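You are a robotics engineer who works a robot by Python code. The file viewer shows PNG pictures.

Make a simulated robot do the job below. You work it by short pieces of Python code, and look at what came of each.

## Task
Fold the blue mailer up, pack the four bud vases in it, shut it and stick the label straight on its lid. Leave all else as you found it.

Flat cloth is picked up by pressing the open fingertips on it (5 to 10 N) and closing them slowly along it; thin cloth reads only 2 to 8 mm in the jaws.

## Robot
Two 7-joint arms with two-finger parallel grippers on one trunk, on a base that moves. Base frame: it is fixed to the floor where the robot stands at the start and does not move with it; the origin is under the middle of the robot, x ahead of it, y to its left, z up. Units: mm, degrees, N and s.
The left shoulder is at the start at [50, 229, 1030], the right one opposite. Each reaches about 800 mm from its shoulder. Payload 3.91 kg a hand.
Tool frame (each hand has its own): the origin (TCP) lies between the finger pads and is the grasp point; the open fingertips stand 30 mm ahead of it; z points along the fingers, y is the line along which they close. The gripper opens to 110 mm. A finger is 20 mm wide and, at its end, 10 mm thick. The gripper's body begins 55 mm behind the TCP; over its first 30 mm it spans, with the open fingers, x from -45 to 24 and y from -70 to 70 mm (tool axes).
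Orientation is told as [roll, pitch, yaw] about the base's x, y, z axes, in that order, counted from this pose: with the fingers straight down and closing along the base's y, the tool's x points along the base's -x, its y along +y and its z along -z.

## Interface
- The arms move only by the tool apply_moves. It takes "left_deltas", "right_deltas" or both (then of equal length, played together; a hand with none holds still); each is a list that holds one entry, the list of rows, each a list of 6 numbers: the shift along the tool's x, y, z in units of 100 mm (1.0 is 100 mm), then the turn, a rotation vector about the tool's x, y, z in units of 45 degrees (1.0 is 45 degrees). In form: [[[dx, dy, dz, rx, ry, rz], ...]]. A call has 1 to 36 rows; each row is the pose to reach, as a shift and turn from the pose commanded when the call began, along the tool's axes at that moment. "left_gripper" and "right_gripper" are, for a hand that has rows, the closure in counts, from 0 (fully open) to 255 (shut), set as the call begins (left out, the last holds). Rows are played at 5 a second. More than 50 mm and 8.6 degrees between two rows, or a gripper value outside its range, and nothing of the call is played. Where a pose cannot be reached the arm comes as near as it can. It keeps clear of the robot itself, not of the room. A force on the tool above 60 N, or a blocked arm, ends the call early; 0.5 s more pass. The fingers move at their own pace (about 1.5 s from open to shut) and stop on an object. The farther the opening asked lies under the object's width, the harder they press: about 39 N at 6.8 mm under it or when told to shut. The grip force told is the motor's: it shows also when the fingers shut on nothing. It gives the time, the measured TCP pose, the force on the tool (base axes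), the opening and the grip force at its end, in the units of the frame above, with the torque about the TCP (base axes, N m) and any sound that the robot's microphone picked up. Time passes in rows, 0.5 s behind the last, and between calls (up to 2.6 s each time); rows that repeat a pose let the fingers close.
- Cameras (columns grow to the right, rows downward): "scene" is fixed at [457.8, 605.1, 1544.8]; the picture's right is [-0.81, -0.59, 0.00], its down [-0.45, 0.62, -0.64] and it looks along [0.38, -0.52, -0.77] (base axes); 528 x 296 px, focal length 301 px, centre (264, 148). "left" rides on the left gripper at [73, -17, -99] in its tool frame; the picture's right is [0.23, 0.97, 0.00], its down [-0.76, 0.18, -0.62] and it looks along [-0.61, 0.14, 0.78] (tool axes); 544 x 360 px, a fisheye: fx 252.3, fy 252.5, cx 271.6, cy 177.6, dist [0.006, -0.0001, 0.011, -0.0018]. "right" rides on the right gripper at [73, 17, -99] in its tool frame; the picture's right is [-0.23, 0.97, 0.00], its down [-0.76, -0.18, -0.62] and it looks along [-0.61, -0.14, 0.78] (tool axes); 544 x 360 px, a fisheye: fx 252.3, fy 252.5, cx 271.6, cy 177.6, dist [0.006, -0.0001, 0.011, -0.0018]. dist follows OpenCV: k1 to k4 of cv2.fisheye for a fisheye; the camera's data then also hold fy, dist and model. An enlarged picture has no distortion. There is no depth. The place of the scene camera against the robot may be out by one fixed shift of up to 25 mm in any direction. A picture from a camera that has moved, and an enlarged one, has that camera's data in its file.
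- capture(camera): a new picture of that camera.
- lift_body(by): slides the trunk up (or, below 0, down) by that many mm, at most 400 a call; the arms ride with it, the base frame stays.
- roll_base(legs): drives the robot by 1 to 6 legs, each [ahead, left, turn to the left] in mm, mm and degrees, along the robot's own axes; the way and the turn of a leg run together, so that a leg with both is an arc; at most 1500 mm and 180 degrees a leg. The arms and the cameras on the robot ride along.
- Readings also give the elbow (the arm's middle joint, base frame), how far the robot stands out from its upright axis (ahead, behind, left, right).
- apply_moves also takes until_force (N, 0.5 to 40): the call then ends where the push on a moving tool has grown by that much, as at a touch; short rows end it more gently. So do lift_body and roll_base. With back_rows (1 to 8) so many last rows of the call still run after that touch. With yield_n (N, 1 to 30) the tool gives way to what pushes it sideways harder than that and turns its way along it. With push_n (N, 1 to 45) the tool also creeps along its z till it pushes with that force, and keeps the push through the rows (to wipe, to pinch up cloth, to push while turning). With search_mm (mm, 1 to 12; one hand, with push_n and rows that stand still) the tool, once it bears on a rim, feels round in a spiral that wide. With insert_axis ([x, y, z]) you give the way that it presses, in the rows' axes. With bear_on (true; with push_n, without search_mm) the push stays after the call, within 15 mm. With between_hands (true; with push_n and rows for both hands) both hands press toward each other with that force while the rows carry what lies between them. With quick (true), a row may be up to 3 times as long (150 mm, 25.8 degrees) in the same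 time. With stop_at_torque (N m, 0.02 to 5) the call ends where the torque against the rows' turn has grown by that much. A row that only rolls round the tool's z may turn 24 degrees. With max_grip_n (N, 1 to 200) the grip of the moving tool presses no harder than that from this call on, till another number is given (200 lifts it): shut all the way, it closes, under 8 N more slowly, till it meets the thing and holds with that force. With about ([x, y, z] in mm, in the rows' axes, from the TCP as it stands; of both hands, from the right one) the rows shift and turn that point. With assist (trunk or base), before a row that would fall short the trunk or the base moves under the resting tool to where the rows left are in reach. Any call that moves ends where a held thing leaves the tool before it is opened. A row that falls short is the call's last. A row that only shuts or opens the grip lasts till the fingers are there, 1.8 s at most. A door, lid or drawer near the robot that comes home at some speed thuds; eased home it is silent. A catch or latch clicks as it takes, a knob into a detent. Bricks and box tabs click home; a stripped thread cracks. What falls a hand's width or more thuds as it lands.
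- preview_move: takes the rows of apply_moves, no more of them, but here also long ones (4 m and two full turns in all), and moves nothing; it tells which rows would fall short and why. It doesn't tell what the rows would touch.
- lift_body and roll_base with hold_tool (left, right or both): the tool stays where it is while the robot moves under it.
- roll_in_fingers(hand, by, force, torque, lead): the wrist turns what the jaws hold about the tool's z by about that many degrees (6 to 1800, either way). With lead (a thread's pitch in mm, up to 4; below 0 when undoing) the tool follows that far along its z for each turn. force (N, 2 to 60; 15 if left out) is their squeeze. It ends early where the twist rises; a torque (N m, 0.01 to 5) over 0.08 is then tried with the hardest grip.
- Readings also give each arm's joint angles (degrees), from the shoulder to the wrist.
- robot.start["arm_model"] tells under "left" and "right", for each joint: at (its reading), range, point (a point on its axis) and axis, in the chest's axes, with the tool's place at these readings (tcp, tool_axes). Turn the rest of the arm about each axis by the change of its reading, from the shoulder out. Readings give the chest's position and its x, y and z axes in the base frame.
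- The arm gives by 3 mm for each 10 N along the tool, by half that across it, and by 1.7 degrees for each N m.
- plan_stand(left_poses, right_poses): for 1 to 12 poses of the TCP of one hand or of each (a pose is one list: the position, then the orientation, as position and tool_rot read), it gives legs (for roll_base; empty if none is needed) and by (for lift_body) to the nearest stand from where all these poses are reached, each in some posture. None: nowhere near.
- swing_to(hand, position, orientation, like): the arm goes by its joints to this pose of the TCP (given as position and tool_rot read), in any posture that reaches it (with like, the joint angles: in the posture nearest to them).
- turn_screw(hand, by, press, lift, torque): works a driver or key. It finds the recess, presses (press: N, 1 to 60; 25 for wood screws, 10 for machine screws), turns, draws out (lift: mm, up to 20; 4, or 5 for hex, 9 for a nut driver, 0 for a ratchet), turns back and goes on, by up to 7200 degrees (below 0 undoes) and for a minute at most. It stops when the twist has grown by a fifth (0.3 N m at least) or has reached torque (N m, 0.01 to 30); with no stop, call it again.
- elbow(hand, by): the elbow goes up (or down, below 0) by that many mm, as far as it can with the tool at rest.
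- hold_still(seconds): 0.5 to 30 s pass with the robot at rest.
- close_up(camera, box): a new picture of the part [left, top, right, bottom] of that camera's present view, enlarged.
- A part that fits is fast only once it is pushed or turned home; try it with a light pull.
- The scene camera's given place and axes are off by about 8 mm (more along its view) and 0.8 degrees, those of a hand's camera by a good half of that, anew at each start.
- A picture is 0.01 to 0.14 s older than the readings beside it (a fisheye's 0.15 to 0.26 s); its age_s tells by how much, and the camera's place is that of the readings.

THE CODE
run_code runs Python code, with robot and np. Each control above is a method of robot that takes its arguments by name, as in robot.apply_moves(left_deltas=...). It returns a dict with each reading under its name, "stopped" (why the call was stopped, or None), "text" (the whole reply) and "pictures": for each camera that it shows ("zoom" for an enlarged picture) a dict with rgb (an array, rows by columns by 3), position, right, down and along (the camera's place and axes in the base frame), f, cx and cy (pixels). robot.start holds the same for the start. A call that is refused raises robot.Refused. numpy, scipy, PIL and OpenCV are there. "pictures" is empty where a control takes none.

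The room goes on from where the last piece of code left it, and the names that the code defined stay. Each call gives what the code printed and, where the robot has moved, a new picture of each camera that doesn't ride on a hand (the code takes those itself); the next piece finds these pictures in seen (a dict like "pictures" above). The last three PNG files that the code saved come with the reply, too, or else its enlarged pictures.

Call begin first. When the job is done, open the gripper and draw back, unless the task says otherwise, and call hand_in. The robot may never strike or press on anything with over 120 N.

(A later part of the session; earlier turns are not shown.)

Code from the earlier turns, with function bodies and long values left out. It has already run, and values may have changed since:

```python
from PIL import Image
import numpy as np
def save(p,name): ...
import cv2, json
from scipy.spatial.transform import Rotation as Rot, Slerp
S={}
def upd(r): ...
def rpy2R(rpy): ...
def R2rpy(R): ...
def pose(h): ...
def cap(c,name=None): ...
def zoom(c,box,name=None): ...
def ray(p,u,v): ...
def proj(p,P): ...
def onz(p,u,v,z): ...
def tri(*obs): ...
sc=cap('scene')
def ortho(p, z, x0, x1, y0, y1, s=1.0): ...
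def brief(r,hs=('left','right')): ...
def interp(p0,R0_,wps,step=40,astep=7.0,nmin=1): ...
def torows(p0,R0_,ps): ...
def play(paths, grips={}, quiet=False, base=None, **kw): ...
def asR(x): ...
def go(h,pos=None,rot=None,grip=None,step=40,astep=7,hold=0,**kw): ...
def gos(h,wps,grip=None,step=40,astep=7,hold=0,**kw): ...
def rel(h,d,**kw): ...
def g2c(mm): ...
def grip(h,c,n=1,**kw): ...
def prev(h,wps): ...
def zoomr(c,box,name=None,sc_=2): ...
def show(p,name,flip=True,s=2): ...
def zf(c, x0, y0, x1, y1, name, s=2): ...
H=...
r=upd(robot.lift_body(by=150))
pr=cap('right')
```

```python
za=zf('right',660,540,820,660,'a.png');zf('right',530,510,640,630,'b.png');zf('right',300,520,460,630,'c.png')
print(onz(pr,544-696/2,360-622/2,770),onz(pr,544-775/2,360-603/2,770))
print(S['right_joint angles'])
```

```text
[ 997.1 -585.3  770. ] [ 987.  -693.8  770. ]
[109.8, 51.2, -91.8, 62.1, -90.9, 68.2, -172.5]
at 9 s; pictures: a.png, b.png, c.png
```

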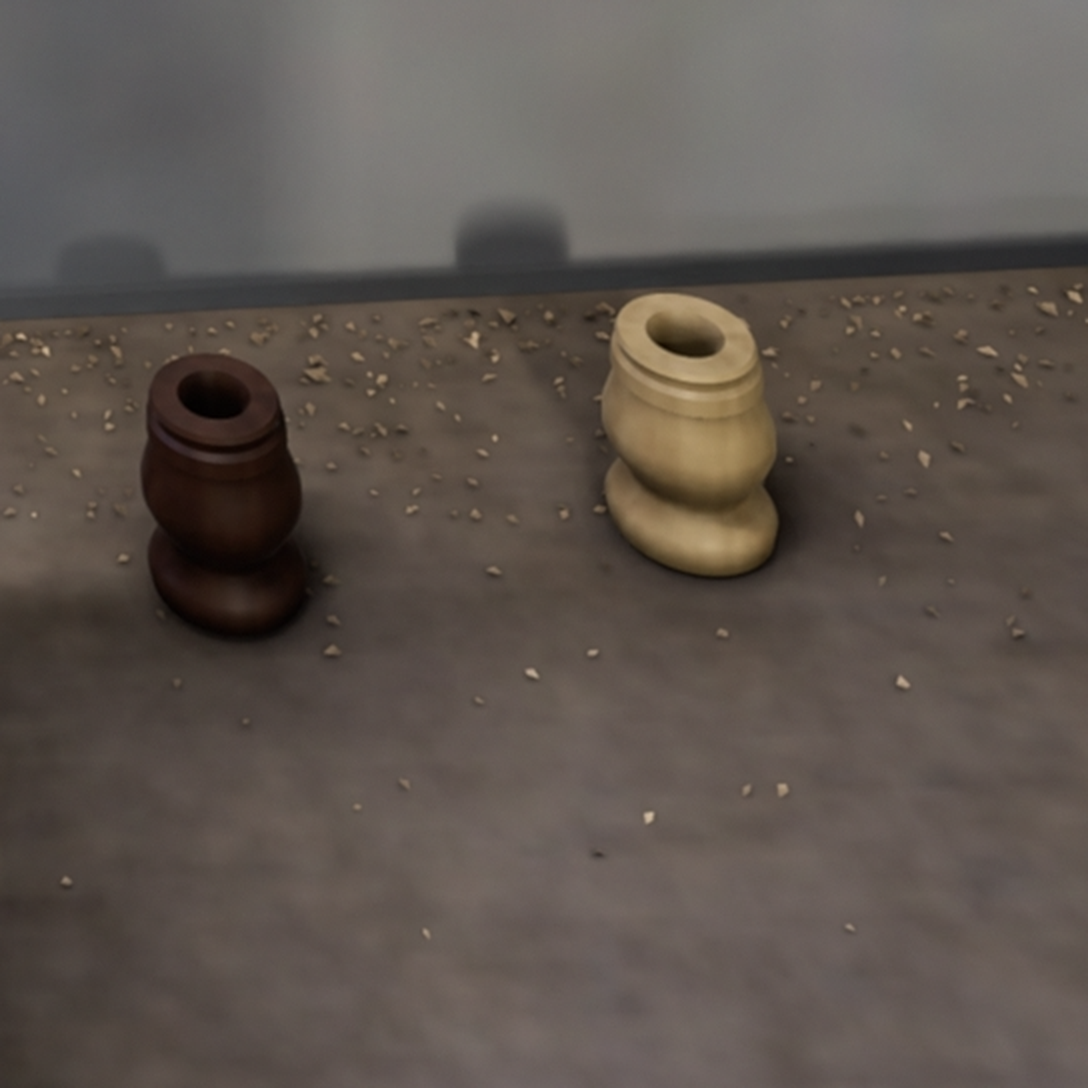

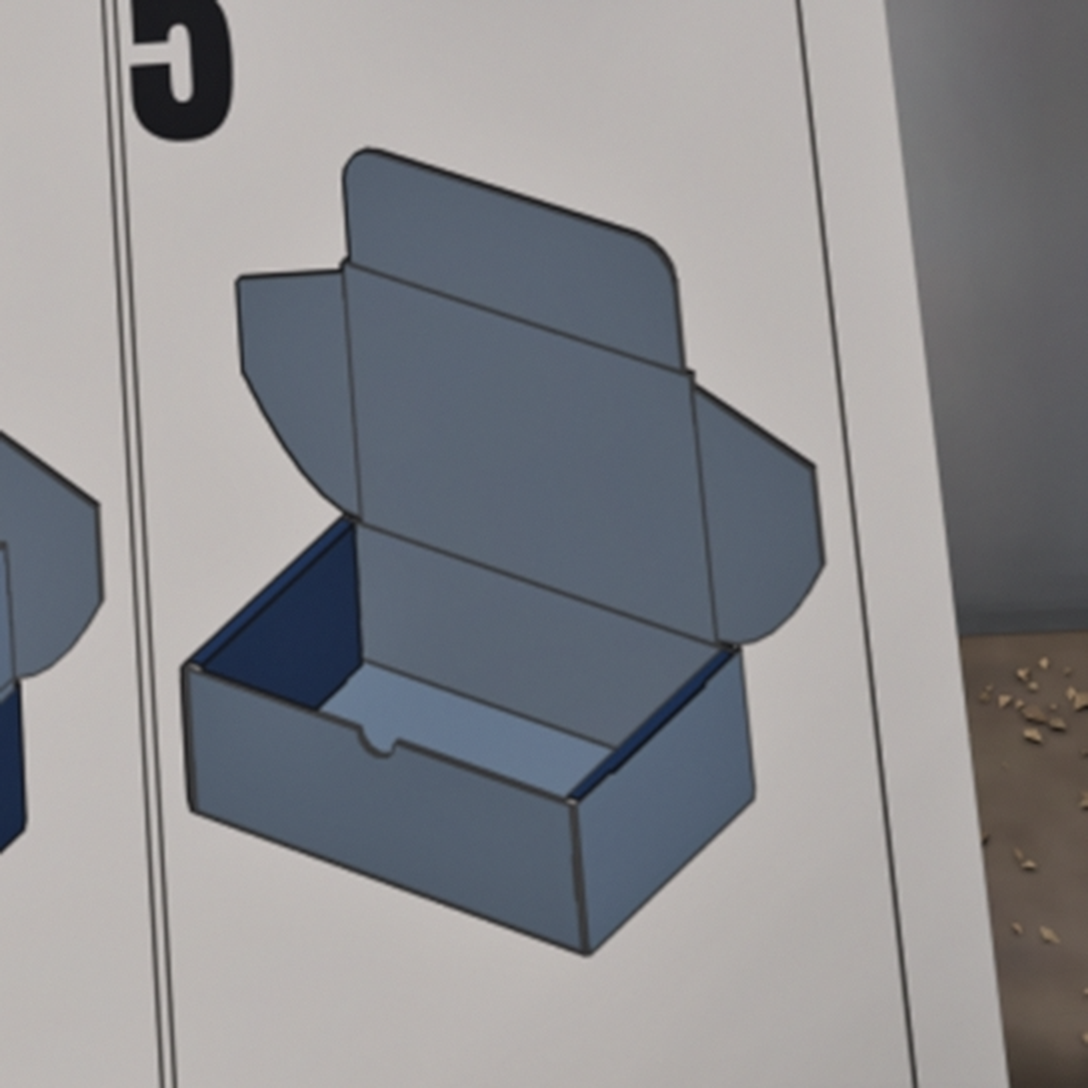

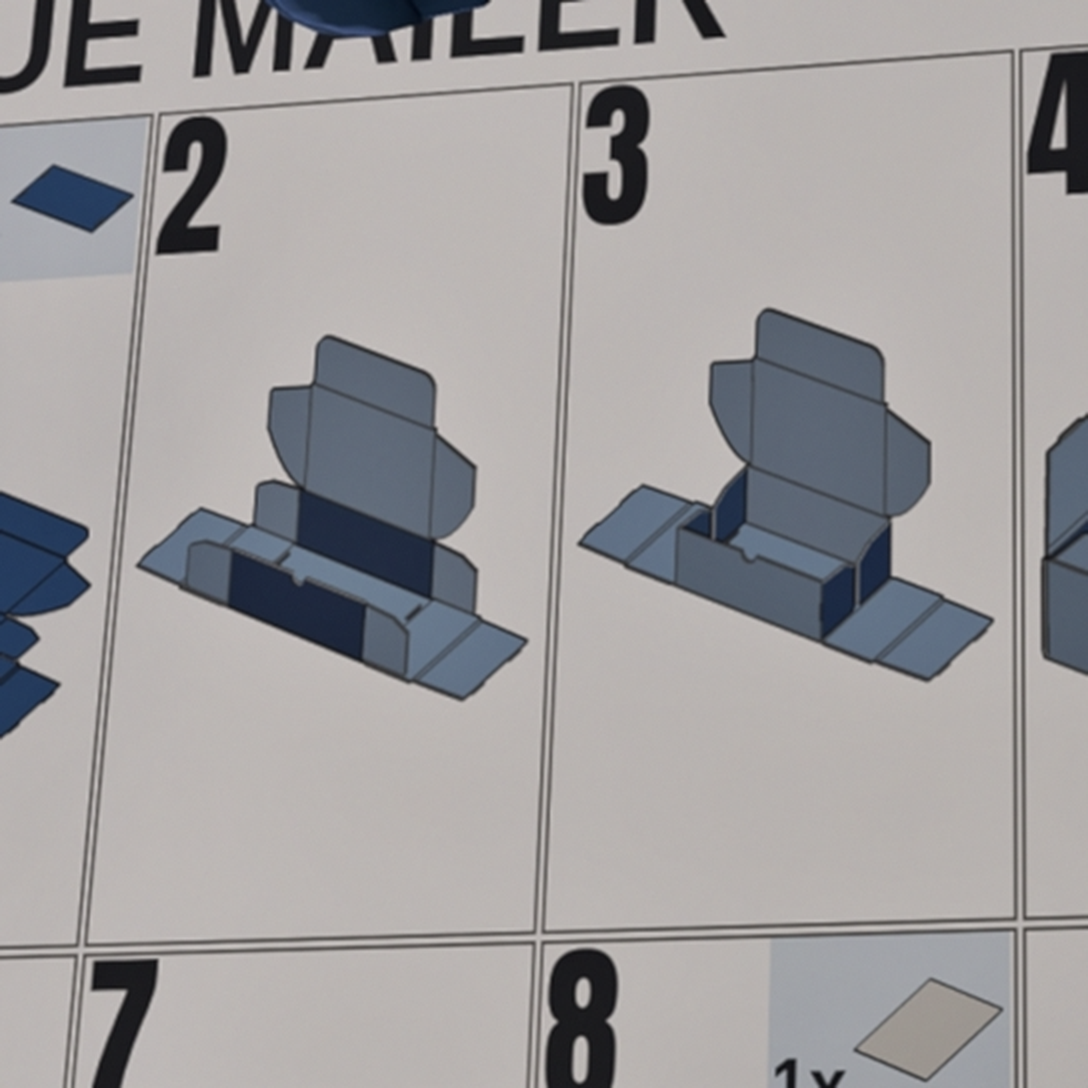

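```python
go('right',[450,-150,1120],[0,0,0],quiet=True)
go('right',[400,-150,1080],[0,25,0])
pr=cap('right'); show(pr,'a.png')
print(S['right_joint angles'],S['right_elbow'])
```

```text
t=12.1 stopped=None
  right: p=[396.1, -149.9, 1080.0] rot=[0.1, 25.3, -0.1] F=[-0.8, 0.2, -0.4] T=[0.0, 0.04, -0.02] open=110.2 g=0.0
  [right joints allow a turn about the tool's z of] [310.0, -60.0]
[105.7, 36.1, -98.4, 95.3, -55.3, 102.7, -119.2] [302.6, -398.2, 1247.9]
at 12 s; pictures: scene, a.png
```

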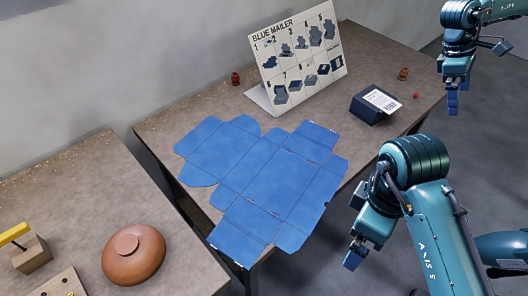

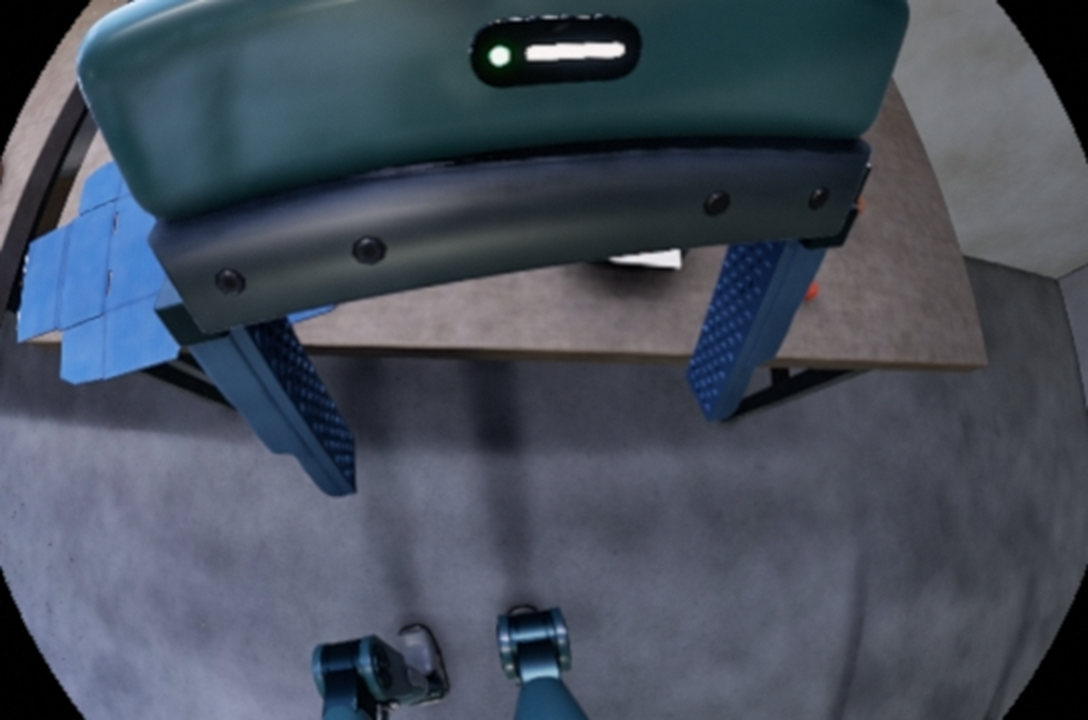

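```python
AM=robot.start['arm_model']
def fk(h,q,full=False):
    m=AM[h]; R=np.eye(3); t=np.zeros(3); pts=[];axs=[]
    for i in range(7):
        a=np.array(m['axis'][i],float);a/=np.linalg.norm(a); p=np.array(m['point'][i],float)
        pts.append(R@p+t); axs.append(R@a)
        Ri=Rot.from_rotvec(a*np.radians(q[i]-m['at'][i])).as_matrix()
        t=t+R@(p-Ri@p); R=R@Ri
    P=R@np.array(m['tcp'])+t; Q=R@np.array(m['tool_axes']).T
    return (P,Q,np.array(pts),np.array(axs)) if full else (P,Q)
def chest(): return np.array(S['chest position'],float), np.array(S['chest axes'],float).T
c,C=chest()
P,Q=fk('right',S['right_joint angles']); print(C@P+c,R2rpy(C@Q),pose('right')[0])
go('right',[430,-200,1080],[0,0,0],quiet=True)
r=upd(robot.roll_base(legs=[[200,150,0]])); brief(r); print(S['robot x, y, heading'],S['chest position'],S['stands out'])
pr=cap('right'); pl=cap('left'); show(pr,'a.png'); show(pl,'b.png')
```

```text
[ 396.  -149.1 1078.4] [ 0.1 25.4 -0.1] [ 396.1 -149.9 1080. ]
t=15.4 stopped=None
  left: p=[634.4, 483.8, 1081.8] rot=[-0.1, 0.0, -0.7] F=[-0.5, -0.9, -0.8] T=[0.01, -0.01, 0.0] open=109.7 g=0.1
  right: p=[625.6, -51.6, 1080.6] rot=[0.0, 0.0, -0.3] F=[0.0, 0.2, 0.5] T=[-0.02, -0.01, 0.01] open=110.2 g=0.2
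[201.2, 154.2, -0.6] [198.4, 152.4, 1179.1] [479.0, 295.0, 564.0, 511.0]
at 15 s; pictures: scene, a.png, b.png
```

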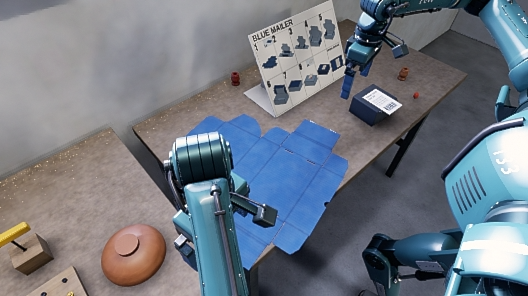

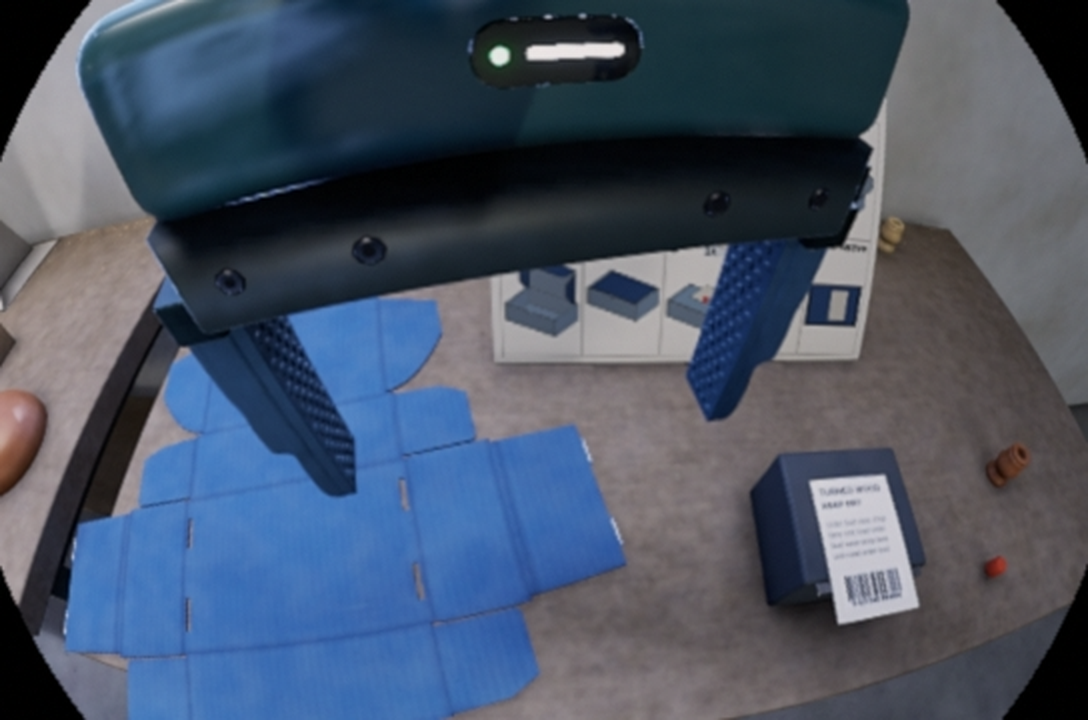

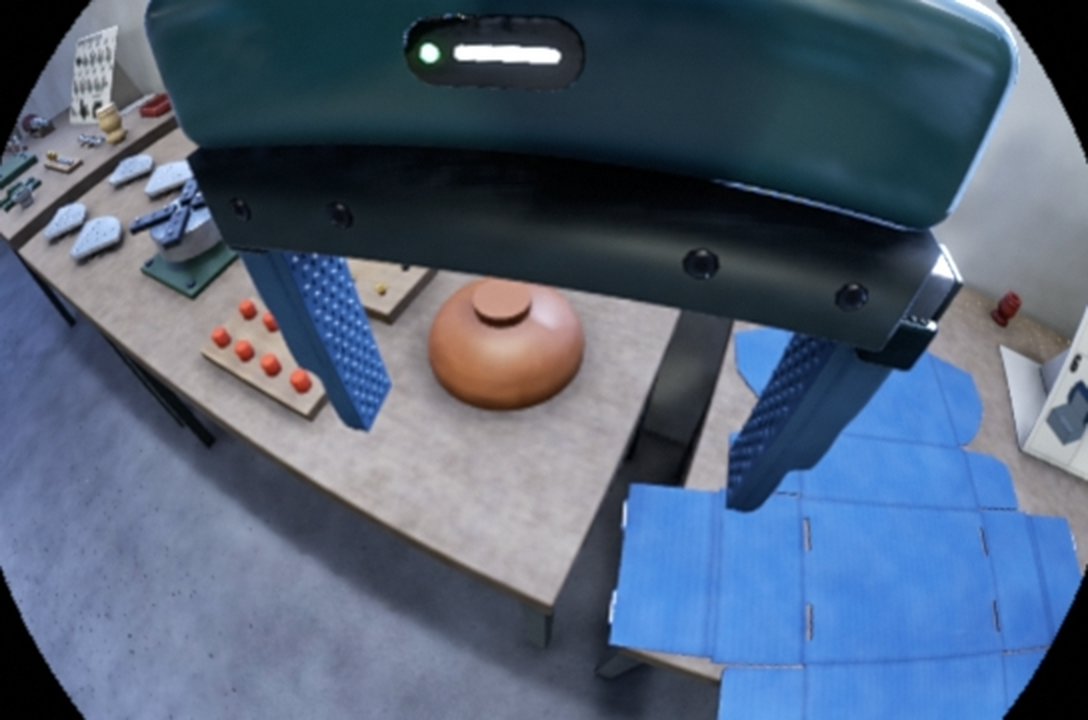

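```python
def F(p,x,y): return (p,543.5-x/2,359.5-y/2)   # flipped 2x picture coords -> obs
print('slotLB',tri(F(pr,191,533),F(pl,807,534)))
print('slotLF',tri(F(pr,189,614),F(pl,809,621)))
print('slotRB',tri(F(pr,404,493),F(pl,983,541)))
print('slotRF',tri(F(pr,419,581),F(pl,996,614)))
print('nb corner',tri(F(pr,38,632),F(pl,552,604)))
print('red vase',tri((sc,236,83),F(pl,1003,320)))
pl0,pr0=pl,pr
go('right',[700,130,1080],[0,0,0],quiet=True)
pr=cap('right'); show(pr,'a.png')
```

```text
slotLB (array([738. , 264.4, 779.5]), [5.0, 5.0])
slotLF (array([658.4, 262.1, 779. ]), [5.0, 5.0])
slotRB (array([745.9,  43.5, 781.7]), [5.8, 5.8])
slotRF (array([666.4,  40.3, 781.7]), [4.6, 4.6])
nb corner (array([642.1, 477.2, 778.9]), [2.5, 2.5])
red vase (array([1112.3, -125.4,  785.5]), [14.1, 14.1])
at 17 s; pictures: scene, a.png
```

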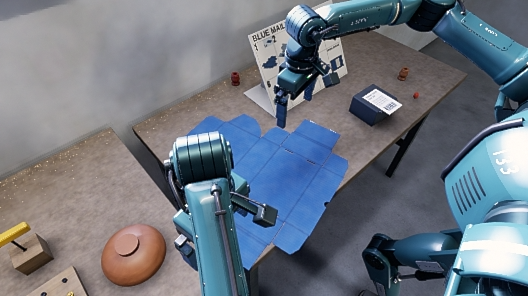

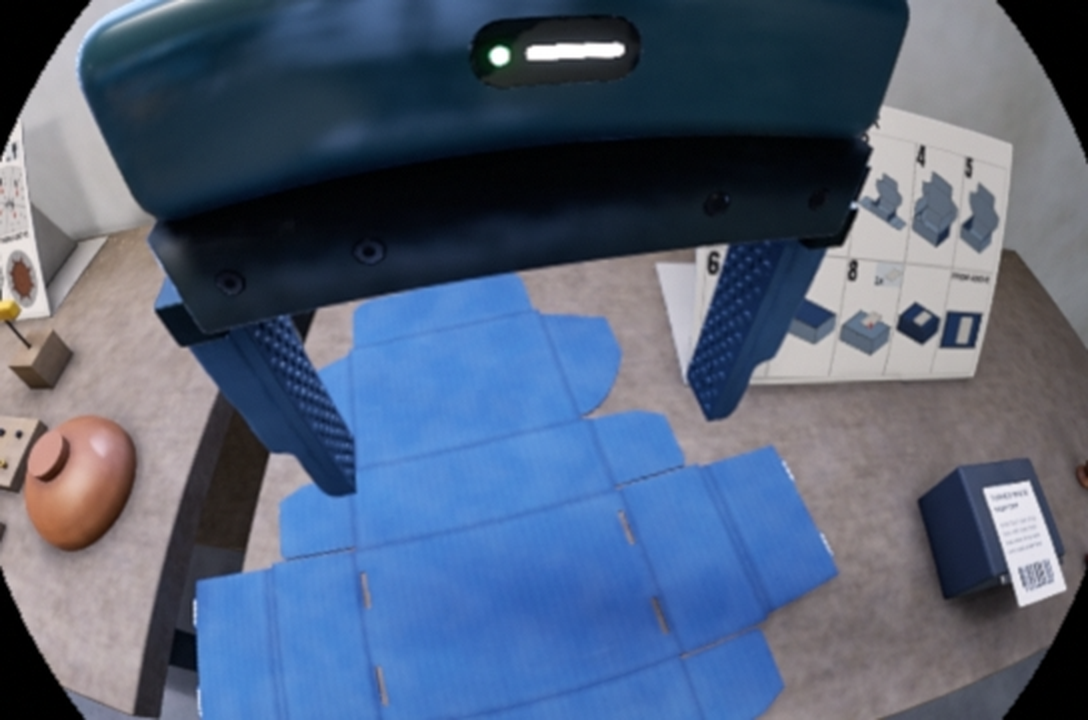

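```python
cal={'right':[pr0,pr],'left':[pl0]}
for p_,r_ in [([690,150,1000],[0,15,0]),([700,60,930],[20,10,-20]),([740,200,930],[-15,5,25])]:
    go('right',p_,r_,quiet=True); robot.hold_still(seconds=0.5); cal['right'].append(cap('right'))
    print(S['right_position'],S['right_tool_rot'],S['right_joint angles'])
go('right',[700,150,850],[0,0,0],grip=255,hold=3)
r=rel('right',[0,0,-55],step=3,until_force=3)
zb=S['right_position'][2]
rel('right',[0,0,40],quiet=True)
go('right',[610,-100,850],[0,0,0],quiet=True)
r=rel('right',[0,0,-55],step=3,until_force=3)
rel('right',[0,0,60],quiet=True)
for i in range(3): show(cal['right'][2+i],'abc'[i]+'.png')
```

```text
[693.1, 150.2, 997.6] [-0.2, 14.9, 0.3] [95.0, 4.4, -98.3, 61.3, -69.6, 94.2, -124.8]
[699.4, 61.3, 933.8] [20.4, 10.0, -20.1] [87.6, 33.9, -98.7, 87.5, -75.1, 63.6, -110.1]
[739.1, 199.1, 928.9] [-15.0, 5.1, 25.2] [89.9, -16.6, -109.3, 38.6, -85.7, 89.6, -151.7]
t=25.0 stopped=None
  right: p=[699.4, 149.3, 847.4] rot=[-0.2, 0.0, 0.0] F=[-0.2, 0.2, 0.1] T=[-0.02, 0.0, -0.02] open=0.0 g=29.7
  [left_mean force] [0.29, -0.14, -0.04]
  [right_mean force] [0.16, -0.22, 0.03]
  [right joints allow a turn about the tool's z of] [290.0, -50.0]
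t=28.5 stopped=stopped in row 15 (right hand): the force on the tool changed by as much as was asked; the commanded pose now lies on the row's line, as far along as the tool got
  right: p=[699.6, 148.7, 813.1] rot=[-0.2, 0.0, 0.0] F=[-0.1, -0.1, 1.0] T=[-0.02, 0.03, 0.03] open=0.0 g=30.6
  [right joints allow a turn about the tool's z of] [290.0, -50.0]
  [stopped in row 15 (right hand)] the force on the tool changed by as much as was asked; the commanded pose now lies on the row's line, as far along as the tool got
t=34.6 stopped=stopped in row 16 (right hand): the force on the tool changed by as much as was asked; the commanded pose now lies on the row's line, as far along as the tool got
  right: p=[610.6, -97.2, 810.8] rot=[-0.2, 0.0, 0.0] F=[-0.1, -0.2, -0.5] T=[0.0, 0.03, -0.01] open=0.0 g=30.6
  [right joints allow a turn about the tool's z of] [300.0, -50.0]
  [stopped in row 16 (right hand)] the force on the tool changed by as much as was asked; the commanded pose now lies on the row's line, as far along as the tool got
at 35 s; pictures: scene, a.png, b.png, c.png
```

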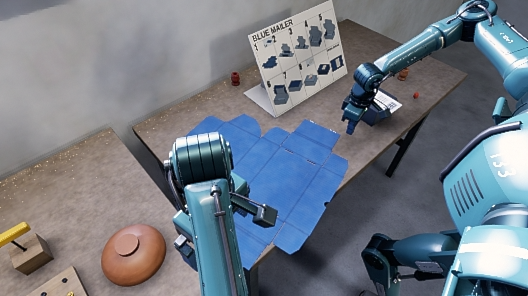

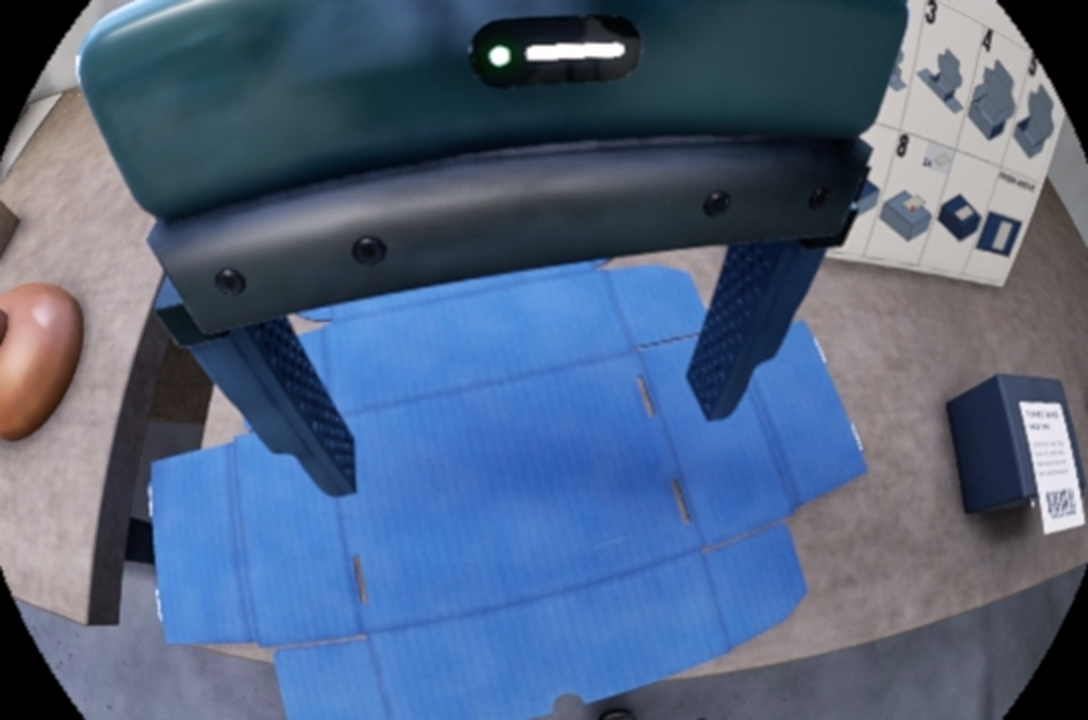

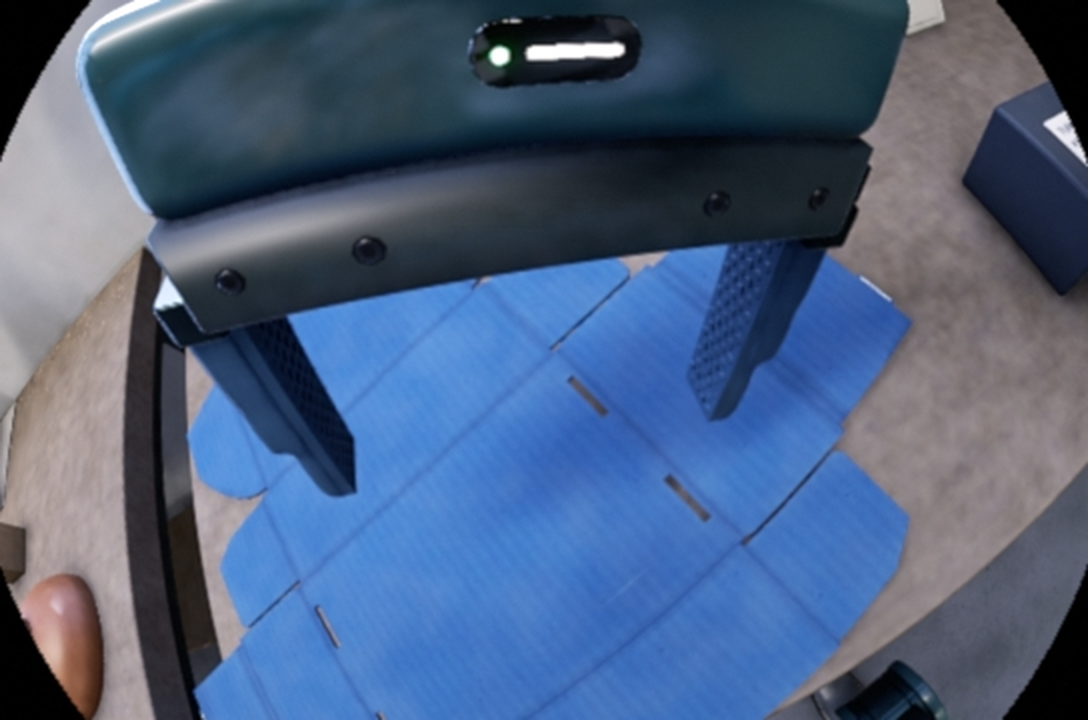

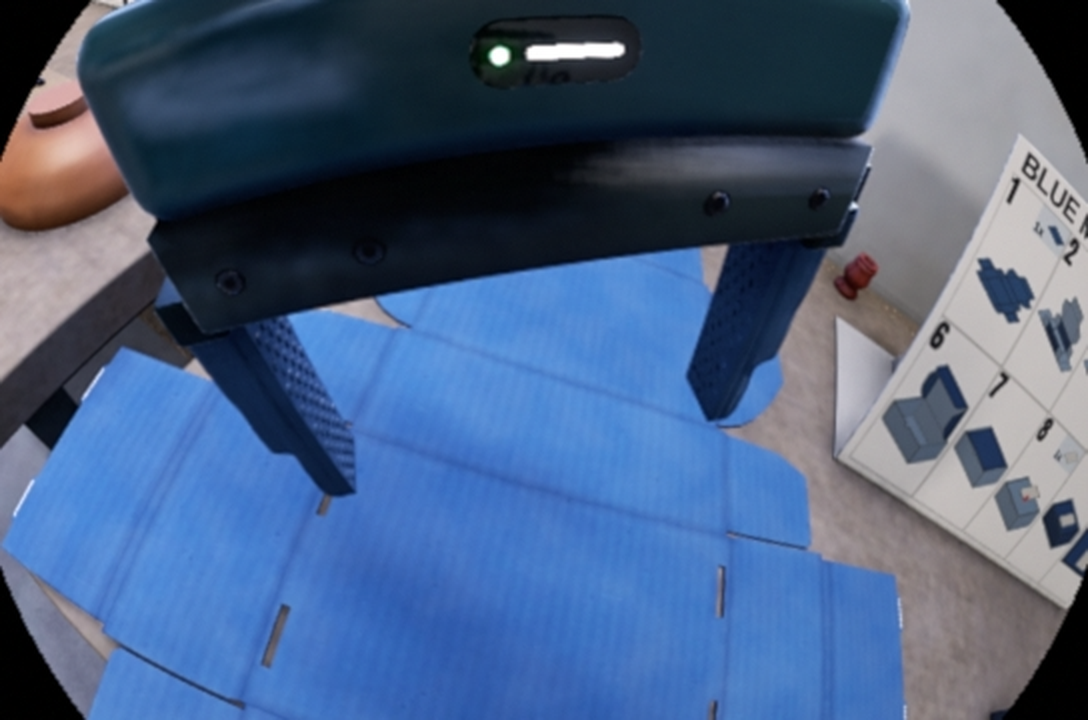

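```python
ZT=780.3
go('right',[560,-150,1050],[0,0,0],quiet=True)
for p_,r_ in [([690,200,1020],[0,12,0]),([700,240,940],[-20,10,20]),([740,140,930],[12,5,-25]),([680,170,950],[0,20,15])]:
    go('left',p_,r_,quiet=True); robot.hold_still(seconds=0.5); cal['left'].append(cap('left'))
    print(S['left_position'],S['left_tool_rot'],S['left_joint angles'])
ims=[np.vstack([np.hstack([cal['left'][i]['rgb'][::-1,::-1] for i in (1,2)]),np.hstack([cal['left'][i]['rgb'][::-1,::-1] for i in (3,4)])])]
Image.fromarray(ims[0]).save('a.png')
```

```text
[692.8, 201.5, 1018.9] [0.1, 12.3, -0.1] [89.8, 15.9, -83.8, 73.4, 98.5, -102.2, 59.6]
[699.6, 238.9, 942.7] [-19.9, 9.6, 20.4] [77.3, 35.3, -81.6, 89.6, 94.3, -74.2, 74.4]
[739.6, 140.9, 928.9] [11.8, 4.9, -25.3] [85.8, -3.5, -95.2, 53.0, 82.2, -94.0, 31.7]
[680.1, 169.4, 950.5] [-0.3, 20.0, 15.0] [81.8, 12.1, -84.9, 67.7, 100.3, -96.3, 72.0]
at 47 s; pictures: scene, a.png
```

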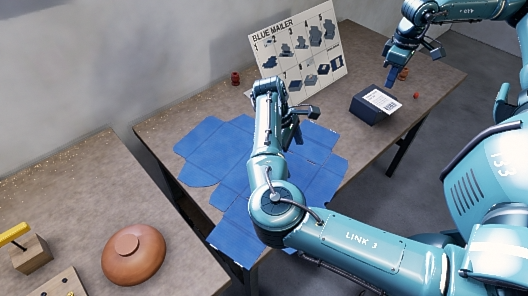

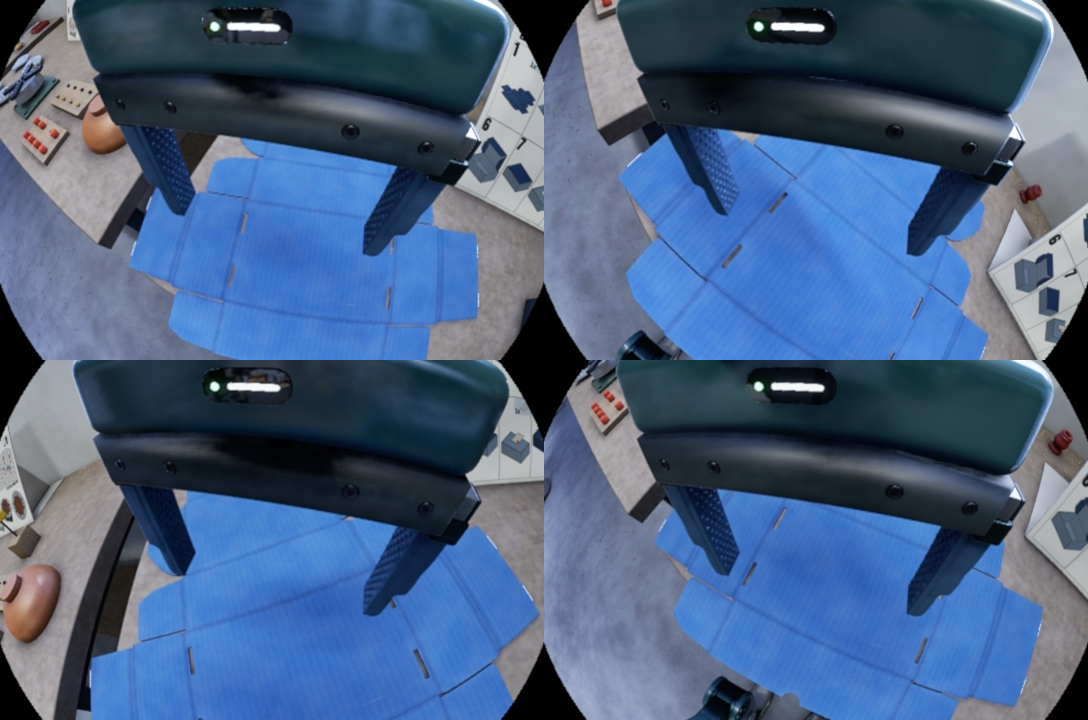

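```python
from scipy.optimize import least_squares
def G(x,y): return (543-x,359-y)
def G2(x,y): return (543.25-x/2,359.25-y/2)
obs=[]
ro=[{0:(191,533),1:(189,614),2:(404,493),3:(419,581)},{0:(366,590),1:(381,686),2:(626,526),3:(660,615)},{1:(361,579),2:(646,395),3:(682,501)},{0:(327,626),2:(587,396),3:(687,498)},{1:(276,636),2:(721,591)}]
for i,d in enumerate(ro):
    for k,xy in d.items(): obs.append(('right',i,k,G2(*xy)))
for k,xy in {0:(807,534),1:(809,621),2:(983,541),3:(996,614)}.items(): obs.append(('left',0,k,G2(*xy)))
lo={1:{0:(244,223),1:(231,276),3:(388,298)},2:{0:(779-544,202),1:(732-544,256),2:(918-544,308)},3:{0:(190,660-360),3:(421,664-360)},4:{0:(779-544,518-360),1:(749-544,574-360),3:(921-544,651-360)}}
for i,d in lo.items():
    for k,xy in d.items(): obs.append(('left',i,k,G(*xy)))
def refine(p,u,v,rad=14):
    im=p['rgb'].astype(float); w=(im[...,0]-im[...,2]); 
    u0,v0=int(round(u)),int(round(v))
    sub=w[v0-rad:v0+rad+1,u0-rad:u0+rad+1]; bg=np.median(sub); sub=sub-bg
    m=(sub>0.35*sub[rad-2:rad+3,rad-2:rad+3].max()).astype(np.uint8)
    n,lab=cv2.connectedComponents(m); ys,xs=np.nonzero(m); j=np.argmin((ys-rad)**2+(xs-rad)**2); mm=(lab==lab[ys[j],xs[j]])*sub
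    Y,X=np.mgrid[:mm.shape[0],:mm.shape[1]]
    return (u0-rad+(X*mm).sum()/mm.sum(), v0-rad+(Y*mm).sum()/mm.sum())
obs2=[]
for h,i,k,uv in obs:
    try: uv2=refine(cal[h][i],*uv,rad=16)
    except Exception as e: uv2=uv
    if np.hypot(uv2[0]-uv[0],uv2[1]-uv[1])>1.5: print('big',h,i,k,uv,uv2); uv2=uv
    obs2.append((h,i,k,uv2))
def fixcam(p,x):
    q=dict(p); B=np.array([p['right'],p['down'],p['along']]).T
    q['position']=p['position']+B@x[:3]; B2=B@Rot.from_rotvec(np.radians(x[3:6])).as_matrix()
    q['right'],q['down'],q['along']=B2.T; return q
def res(x):
    pts=np.c_[x[12:].reshape(4,2),np.full(4,781.5)]; out=[]
    for h,i,k,uv in obs2:
        q=fixcam(cal[h][i],x[:6] if h=='right' else x[6:12]); out+=list(proj(q,pts[k])-uv)
    out+=list(np.r_[x[:3]/4,x[3:6]/0.5,x[6:9]/4,x[9:12]/0.5]*0.5)
    return np.array(out)
sol=least_squares(res,np.r_[np.zeros(12),738,264,658,262,746,43,666,40])
np.set_printoptions(precision=2,suppress=True)
print(sol.x[:6],sol.x[6:12],sol.x[12:].reshape(4,2)); print(np.sqrt(np.mean(sol.fun[:-12]**2)), np.abs(sol.fun[:-12]).max())
```

```text
big left 2 0 (308, 157) (np.float64(309.9827262485918), np.float64(156.06993991738642))
[-3.5  -0.58 -8.12 -0.1   0.17  0.06] [-0.3   3.86 -3.29 -0.41  0.65 -0.31] [[739.13 270.17]
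 [658.26 266.66]
 [748.71  46.24]
 [668.19  43.12]]
0.44829412880352093 1.626094305765605
at 47 s; pictures: none, as the robot has not moved
```

```python
CX={'right':sol.x[:6].copy(),'left':sol.x[6:12].copy()}
BT={}
for h in ('left','right'):
    p=robot.capture(camera=h)['pictures'][h]; P,Q=pose(h)
    BT[h]=Q.T@np.array([p['right'],p['down'],p['along']]).T; print(h,Q.T@(p['position']-P))
def corr(c,p):
    if c=='scene':
        if 'scene' not in CX: return p
        B=SB
    else: B=pose(c)[1]@BT[c]
    x=CX[c]; q=dict(p); q['position']=p['position']+B@x[:3]; Rw=B@Rot.from_rotvec(np.radians(x[3:6])).as_matrix()@B.T
    for k in ('right','down','along'): q[k]=Rw@p[k]
    return q
def cap(c,name=None):
    p=corr(c,robot.capture(camera=c)['pictures'][c])
    if name: show(p,name,flip=(c!='scene'))
    return p
def zoom(c,box,name=None):
    p=corr(c,robot.close_up(camera=c,box=[int(b) for b in box])['pictures']['zoom'])
    if name: show(p,name,flip=(c!='scene'))
    return p
for h in ('left','right'):
    p=cap(h); P,Q=pose(h); o=S[h+'_opening']/2
    print(h,[ (np.array([543.25,359.25])-proj(p,P+Q@np.array([x,y,30])))*2 for x in (10,-10) for y in (-55,55)])
def grid(o,x0,x1,y0,y1,s,d=50):
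    o=np.ascontiguousarray(o)
    for x in range(int(np.ceil(x0/d)*d),int(x1),d):
        v=int(round((x1-x)*s)); cv2.line(o,(0,v),(8,v),(255,255,0),1); cv2.putText(o,str(x),(10,v+4),0,0.4,(255,255,0),1)
        for y in range(int(np.ceil(y0/d)*d),int(y1),d):
            u=int(round((y1-y)*s)); cv2.drawMarker(o,(u,v),(255,255,0),cv2.MARKER_CROSS,5,1)
    for y in range(int(np.ceil(y0/d)*d),int(y1),d):
        u=int(round((y1-y)*s)); cv2.putText(o,str(y),(u-12,12),0,0.4,(255,255,0),1)
    return o
def top(p,z,box,s,name,d=50):
    Image.fromarray(grid(ortho(p,z,*box,s),*box,s,d)).save(name)
calf={h:[fixcam(p,CX[h]) for p in cal[h]] for h in cal}
top(calf['right'][1],782,(530,1130,-200,500),1.6,'a.png')
top(calf['left'][1],782,(530,1130,-200,500),1.6,'b.png')
```

```text
left [ 73.46 -17.53 -96.08]
right [ 72.04  15.84 -97.19]
left [array([726.1 , 510.57]), array([369.65, 434.6 ]), array([729.36, 451.41]), array([394.13, 385.09])]
right [array([706.76, 422.76]), array([358.53, 494.15]), array([683.67, 374.48]), array([356.55, 437.71])]
at 47 s; pictures: a.png, b.png
```

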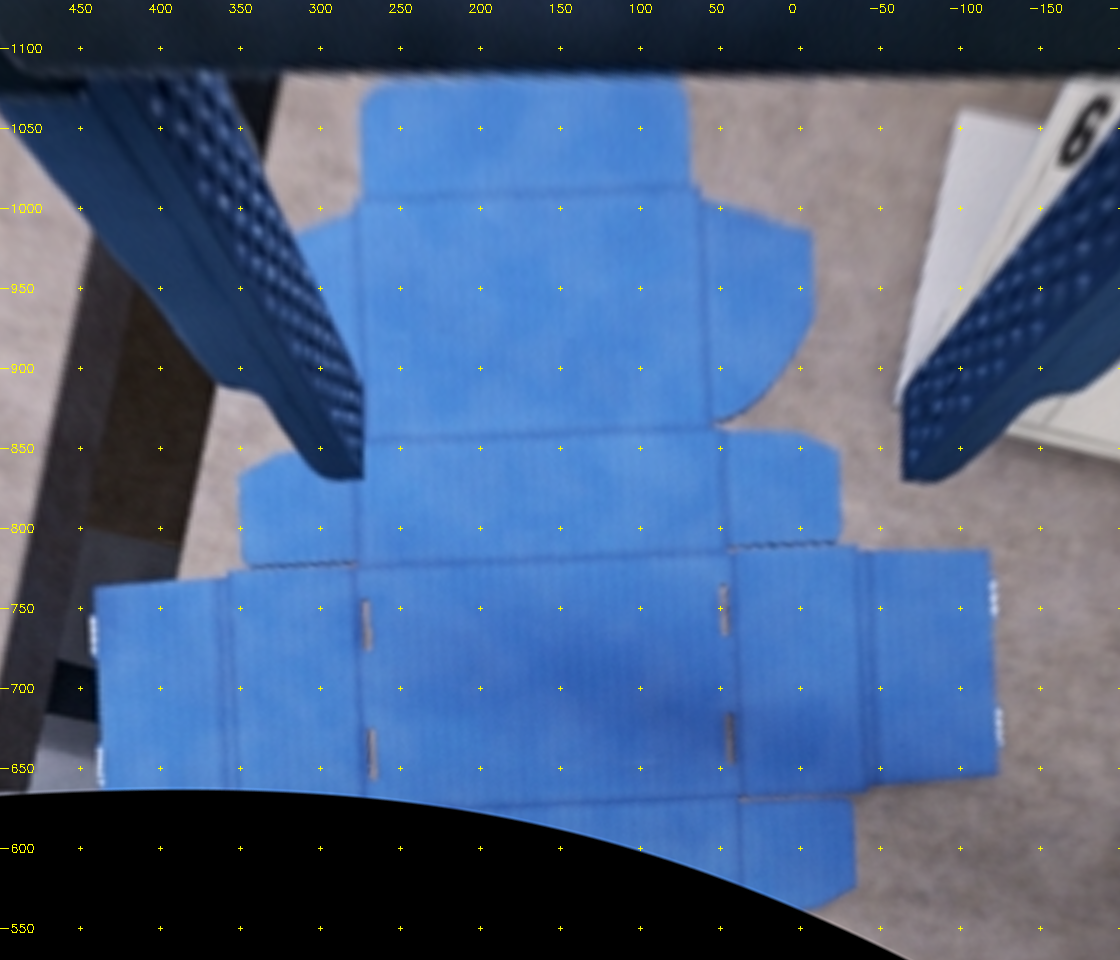

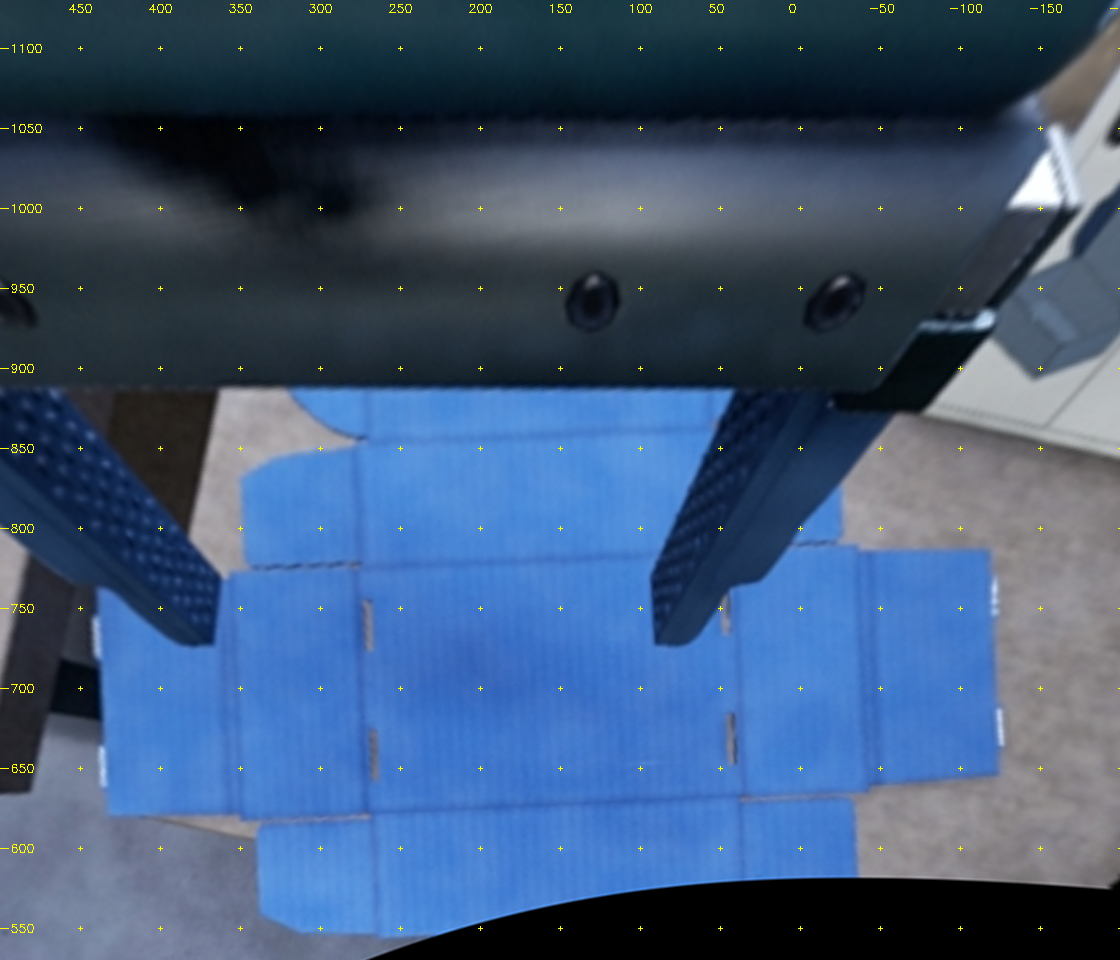

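```python
BF={'c':np.array([703.6,156.5]),'a':2.45}
def Bm():
    a=np.radians(BF['a']); return np.array([[np.cos(a),-np.sin(a),0],[np.sin(a),np.cos(a),0],[0,0,1]])
def W(u,v,w=0): return np.r_[BF['c'],ZT]+Bm()@np.array([u,v,w],float)
def Wi(P): return Bm().T@(np.asarray(P,float)-np.r_[BF['c'],ZT])
def orthoB(p,w,u0,u1,v0,v1,s):
    us=u1-np.arange(int((u1-u0)*s))/s; vs=v1-np.arange(int((v1-v0)*s))/s
    U,V=np.meshgrid(us,vs,indexing='ij'); P=np.stack([U,V,np.full_like(U,w)],-1)@Bm().T+np.r_[BF['c'],ZT]
    uv=proj(p,P).astype(np.float32)
    return cv2.remap(np.asarray(p['rgb']).astype(np.uint8),uv[...,0],uv[...,1],cv2.INTER_CUBIC)
def topB(p,w,box,s,name,d=20):
    Image.fromarray(grid(orthoB(p,w,*box,s),*box,s,d)).save(name)
def zoomat(c,P,half,name=None,p=None):
    p=p or cap(c); u,v=proj(p,P); Wd,Hd=(528,296) if c=='scene' else (544,360)
    hx=half; hy=half*(296/528 if c=='scene' else 1)
    return zoom(c,[max(0,u-hx),max(0,v-hy),min(Wd,u+hx),min(Hd,v+hy)],name)
go('left',[690,330,1000],[0,15,0],quiet=True)
z=zoomat('left',W(0,195,2),110); topB(z,2,(-170,170,80,310),3.2,'a.png',10*2)
go('left',[830,290,1020],[0,-5,0],quiet=True)
z=zoomat('left',W(230,110,2),110); topB(z,2,(60,400,-20,220),3.2,'b.png')
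print(S['left_position'])
```

```text
[831.2, 289.3, 1019.3]
at 50 s; pictures: scene, a.png, b.png
```

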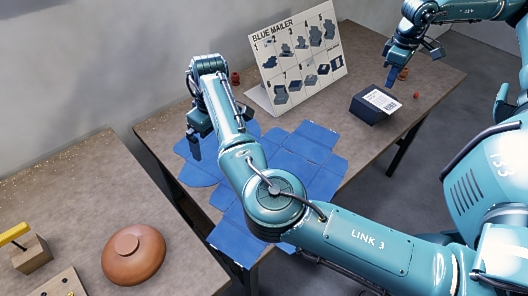

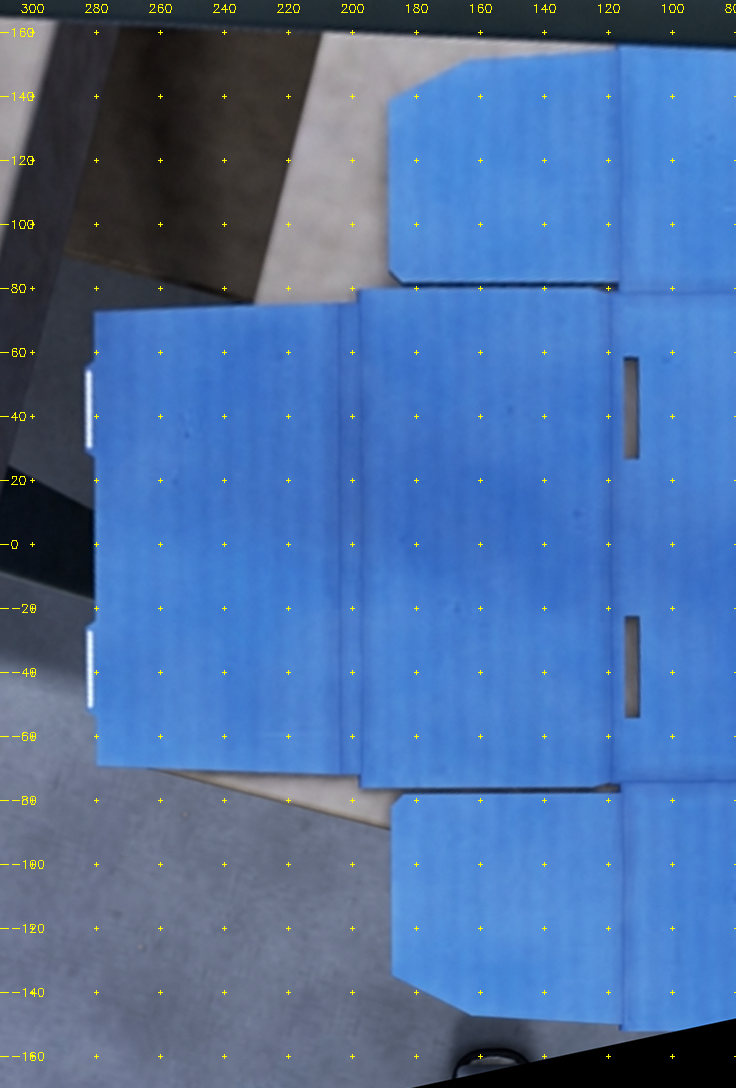

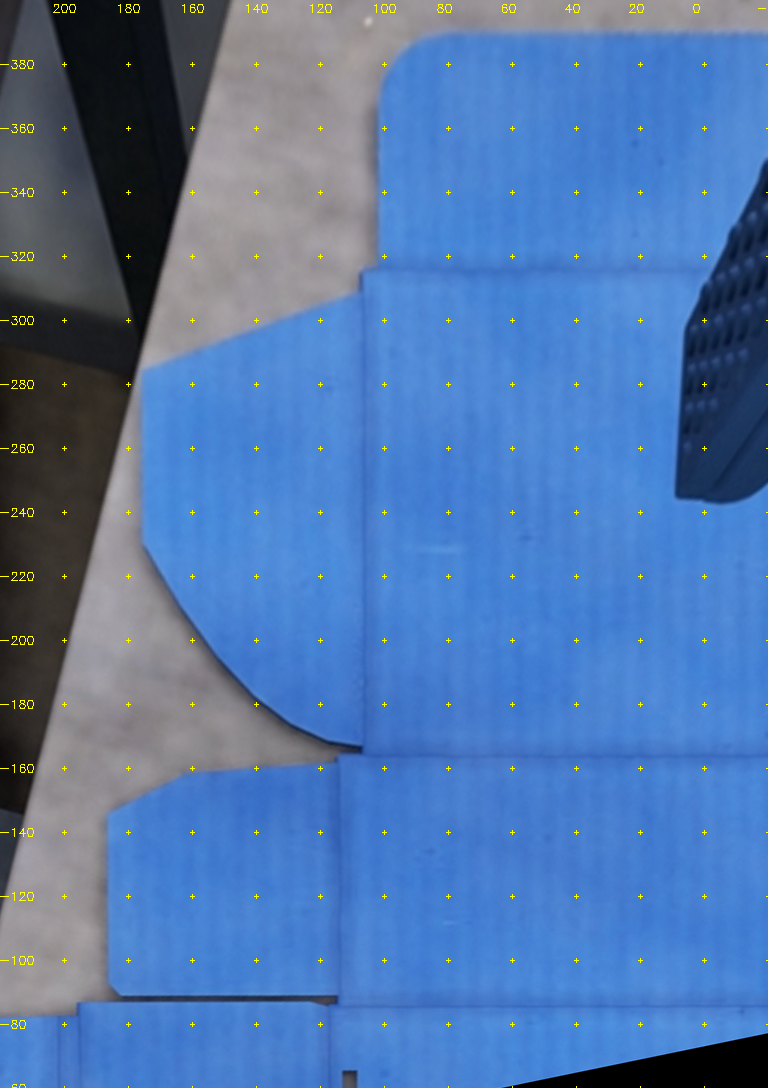

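```python
print(S['left_position'],S['left_tool_rot'])
r=upd(robot.hold_still(seconds=0.5)); print(S['left_position'],S['left_tool_rot'])
z=zoomat('left',W(230,110,2),110); topB(z,2,(60,400,-20,220),3.2,'b.png')
```

```text
[831.2, 289.3, 1019.3] [0.3, -4.8, 0.3]
[831.3, 289.2, 1019.7] [0.5, -5.0, 0.3]
at 50 s; pictures: scene, b.png
```

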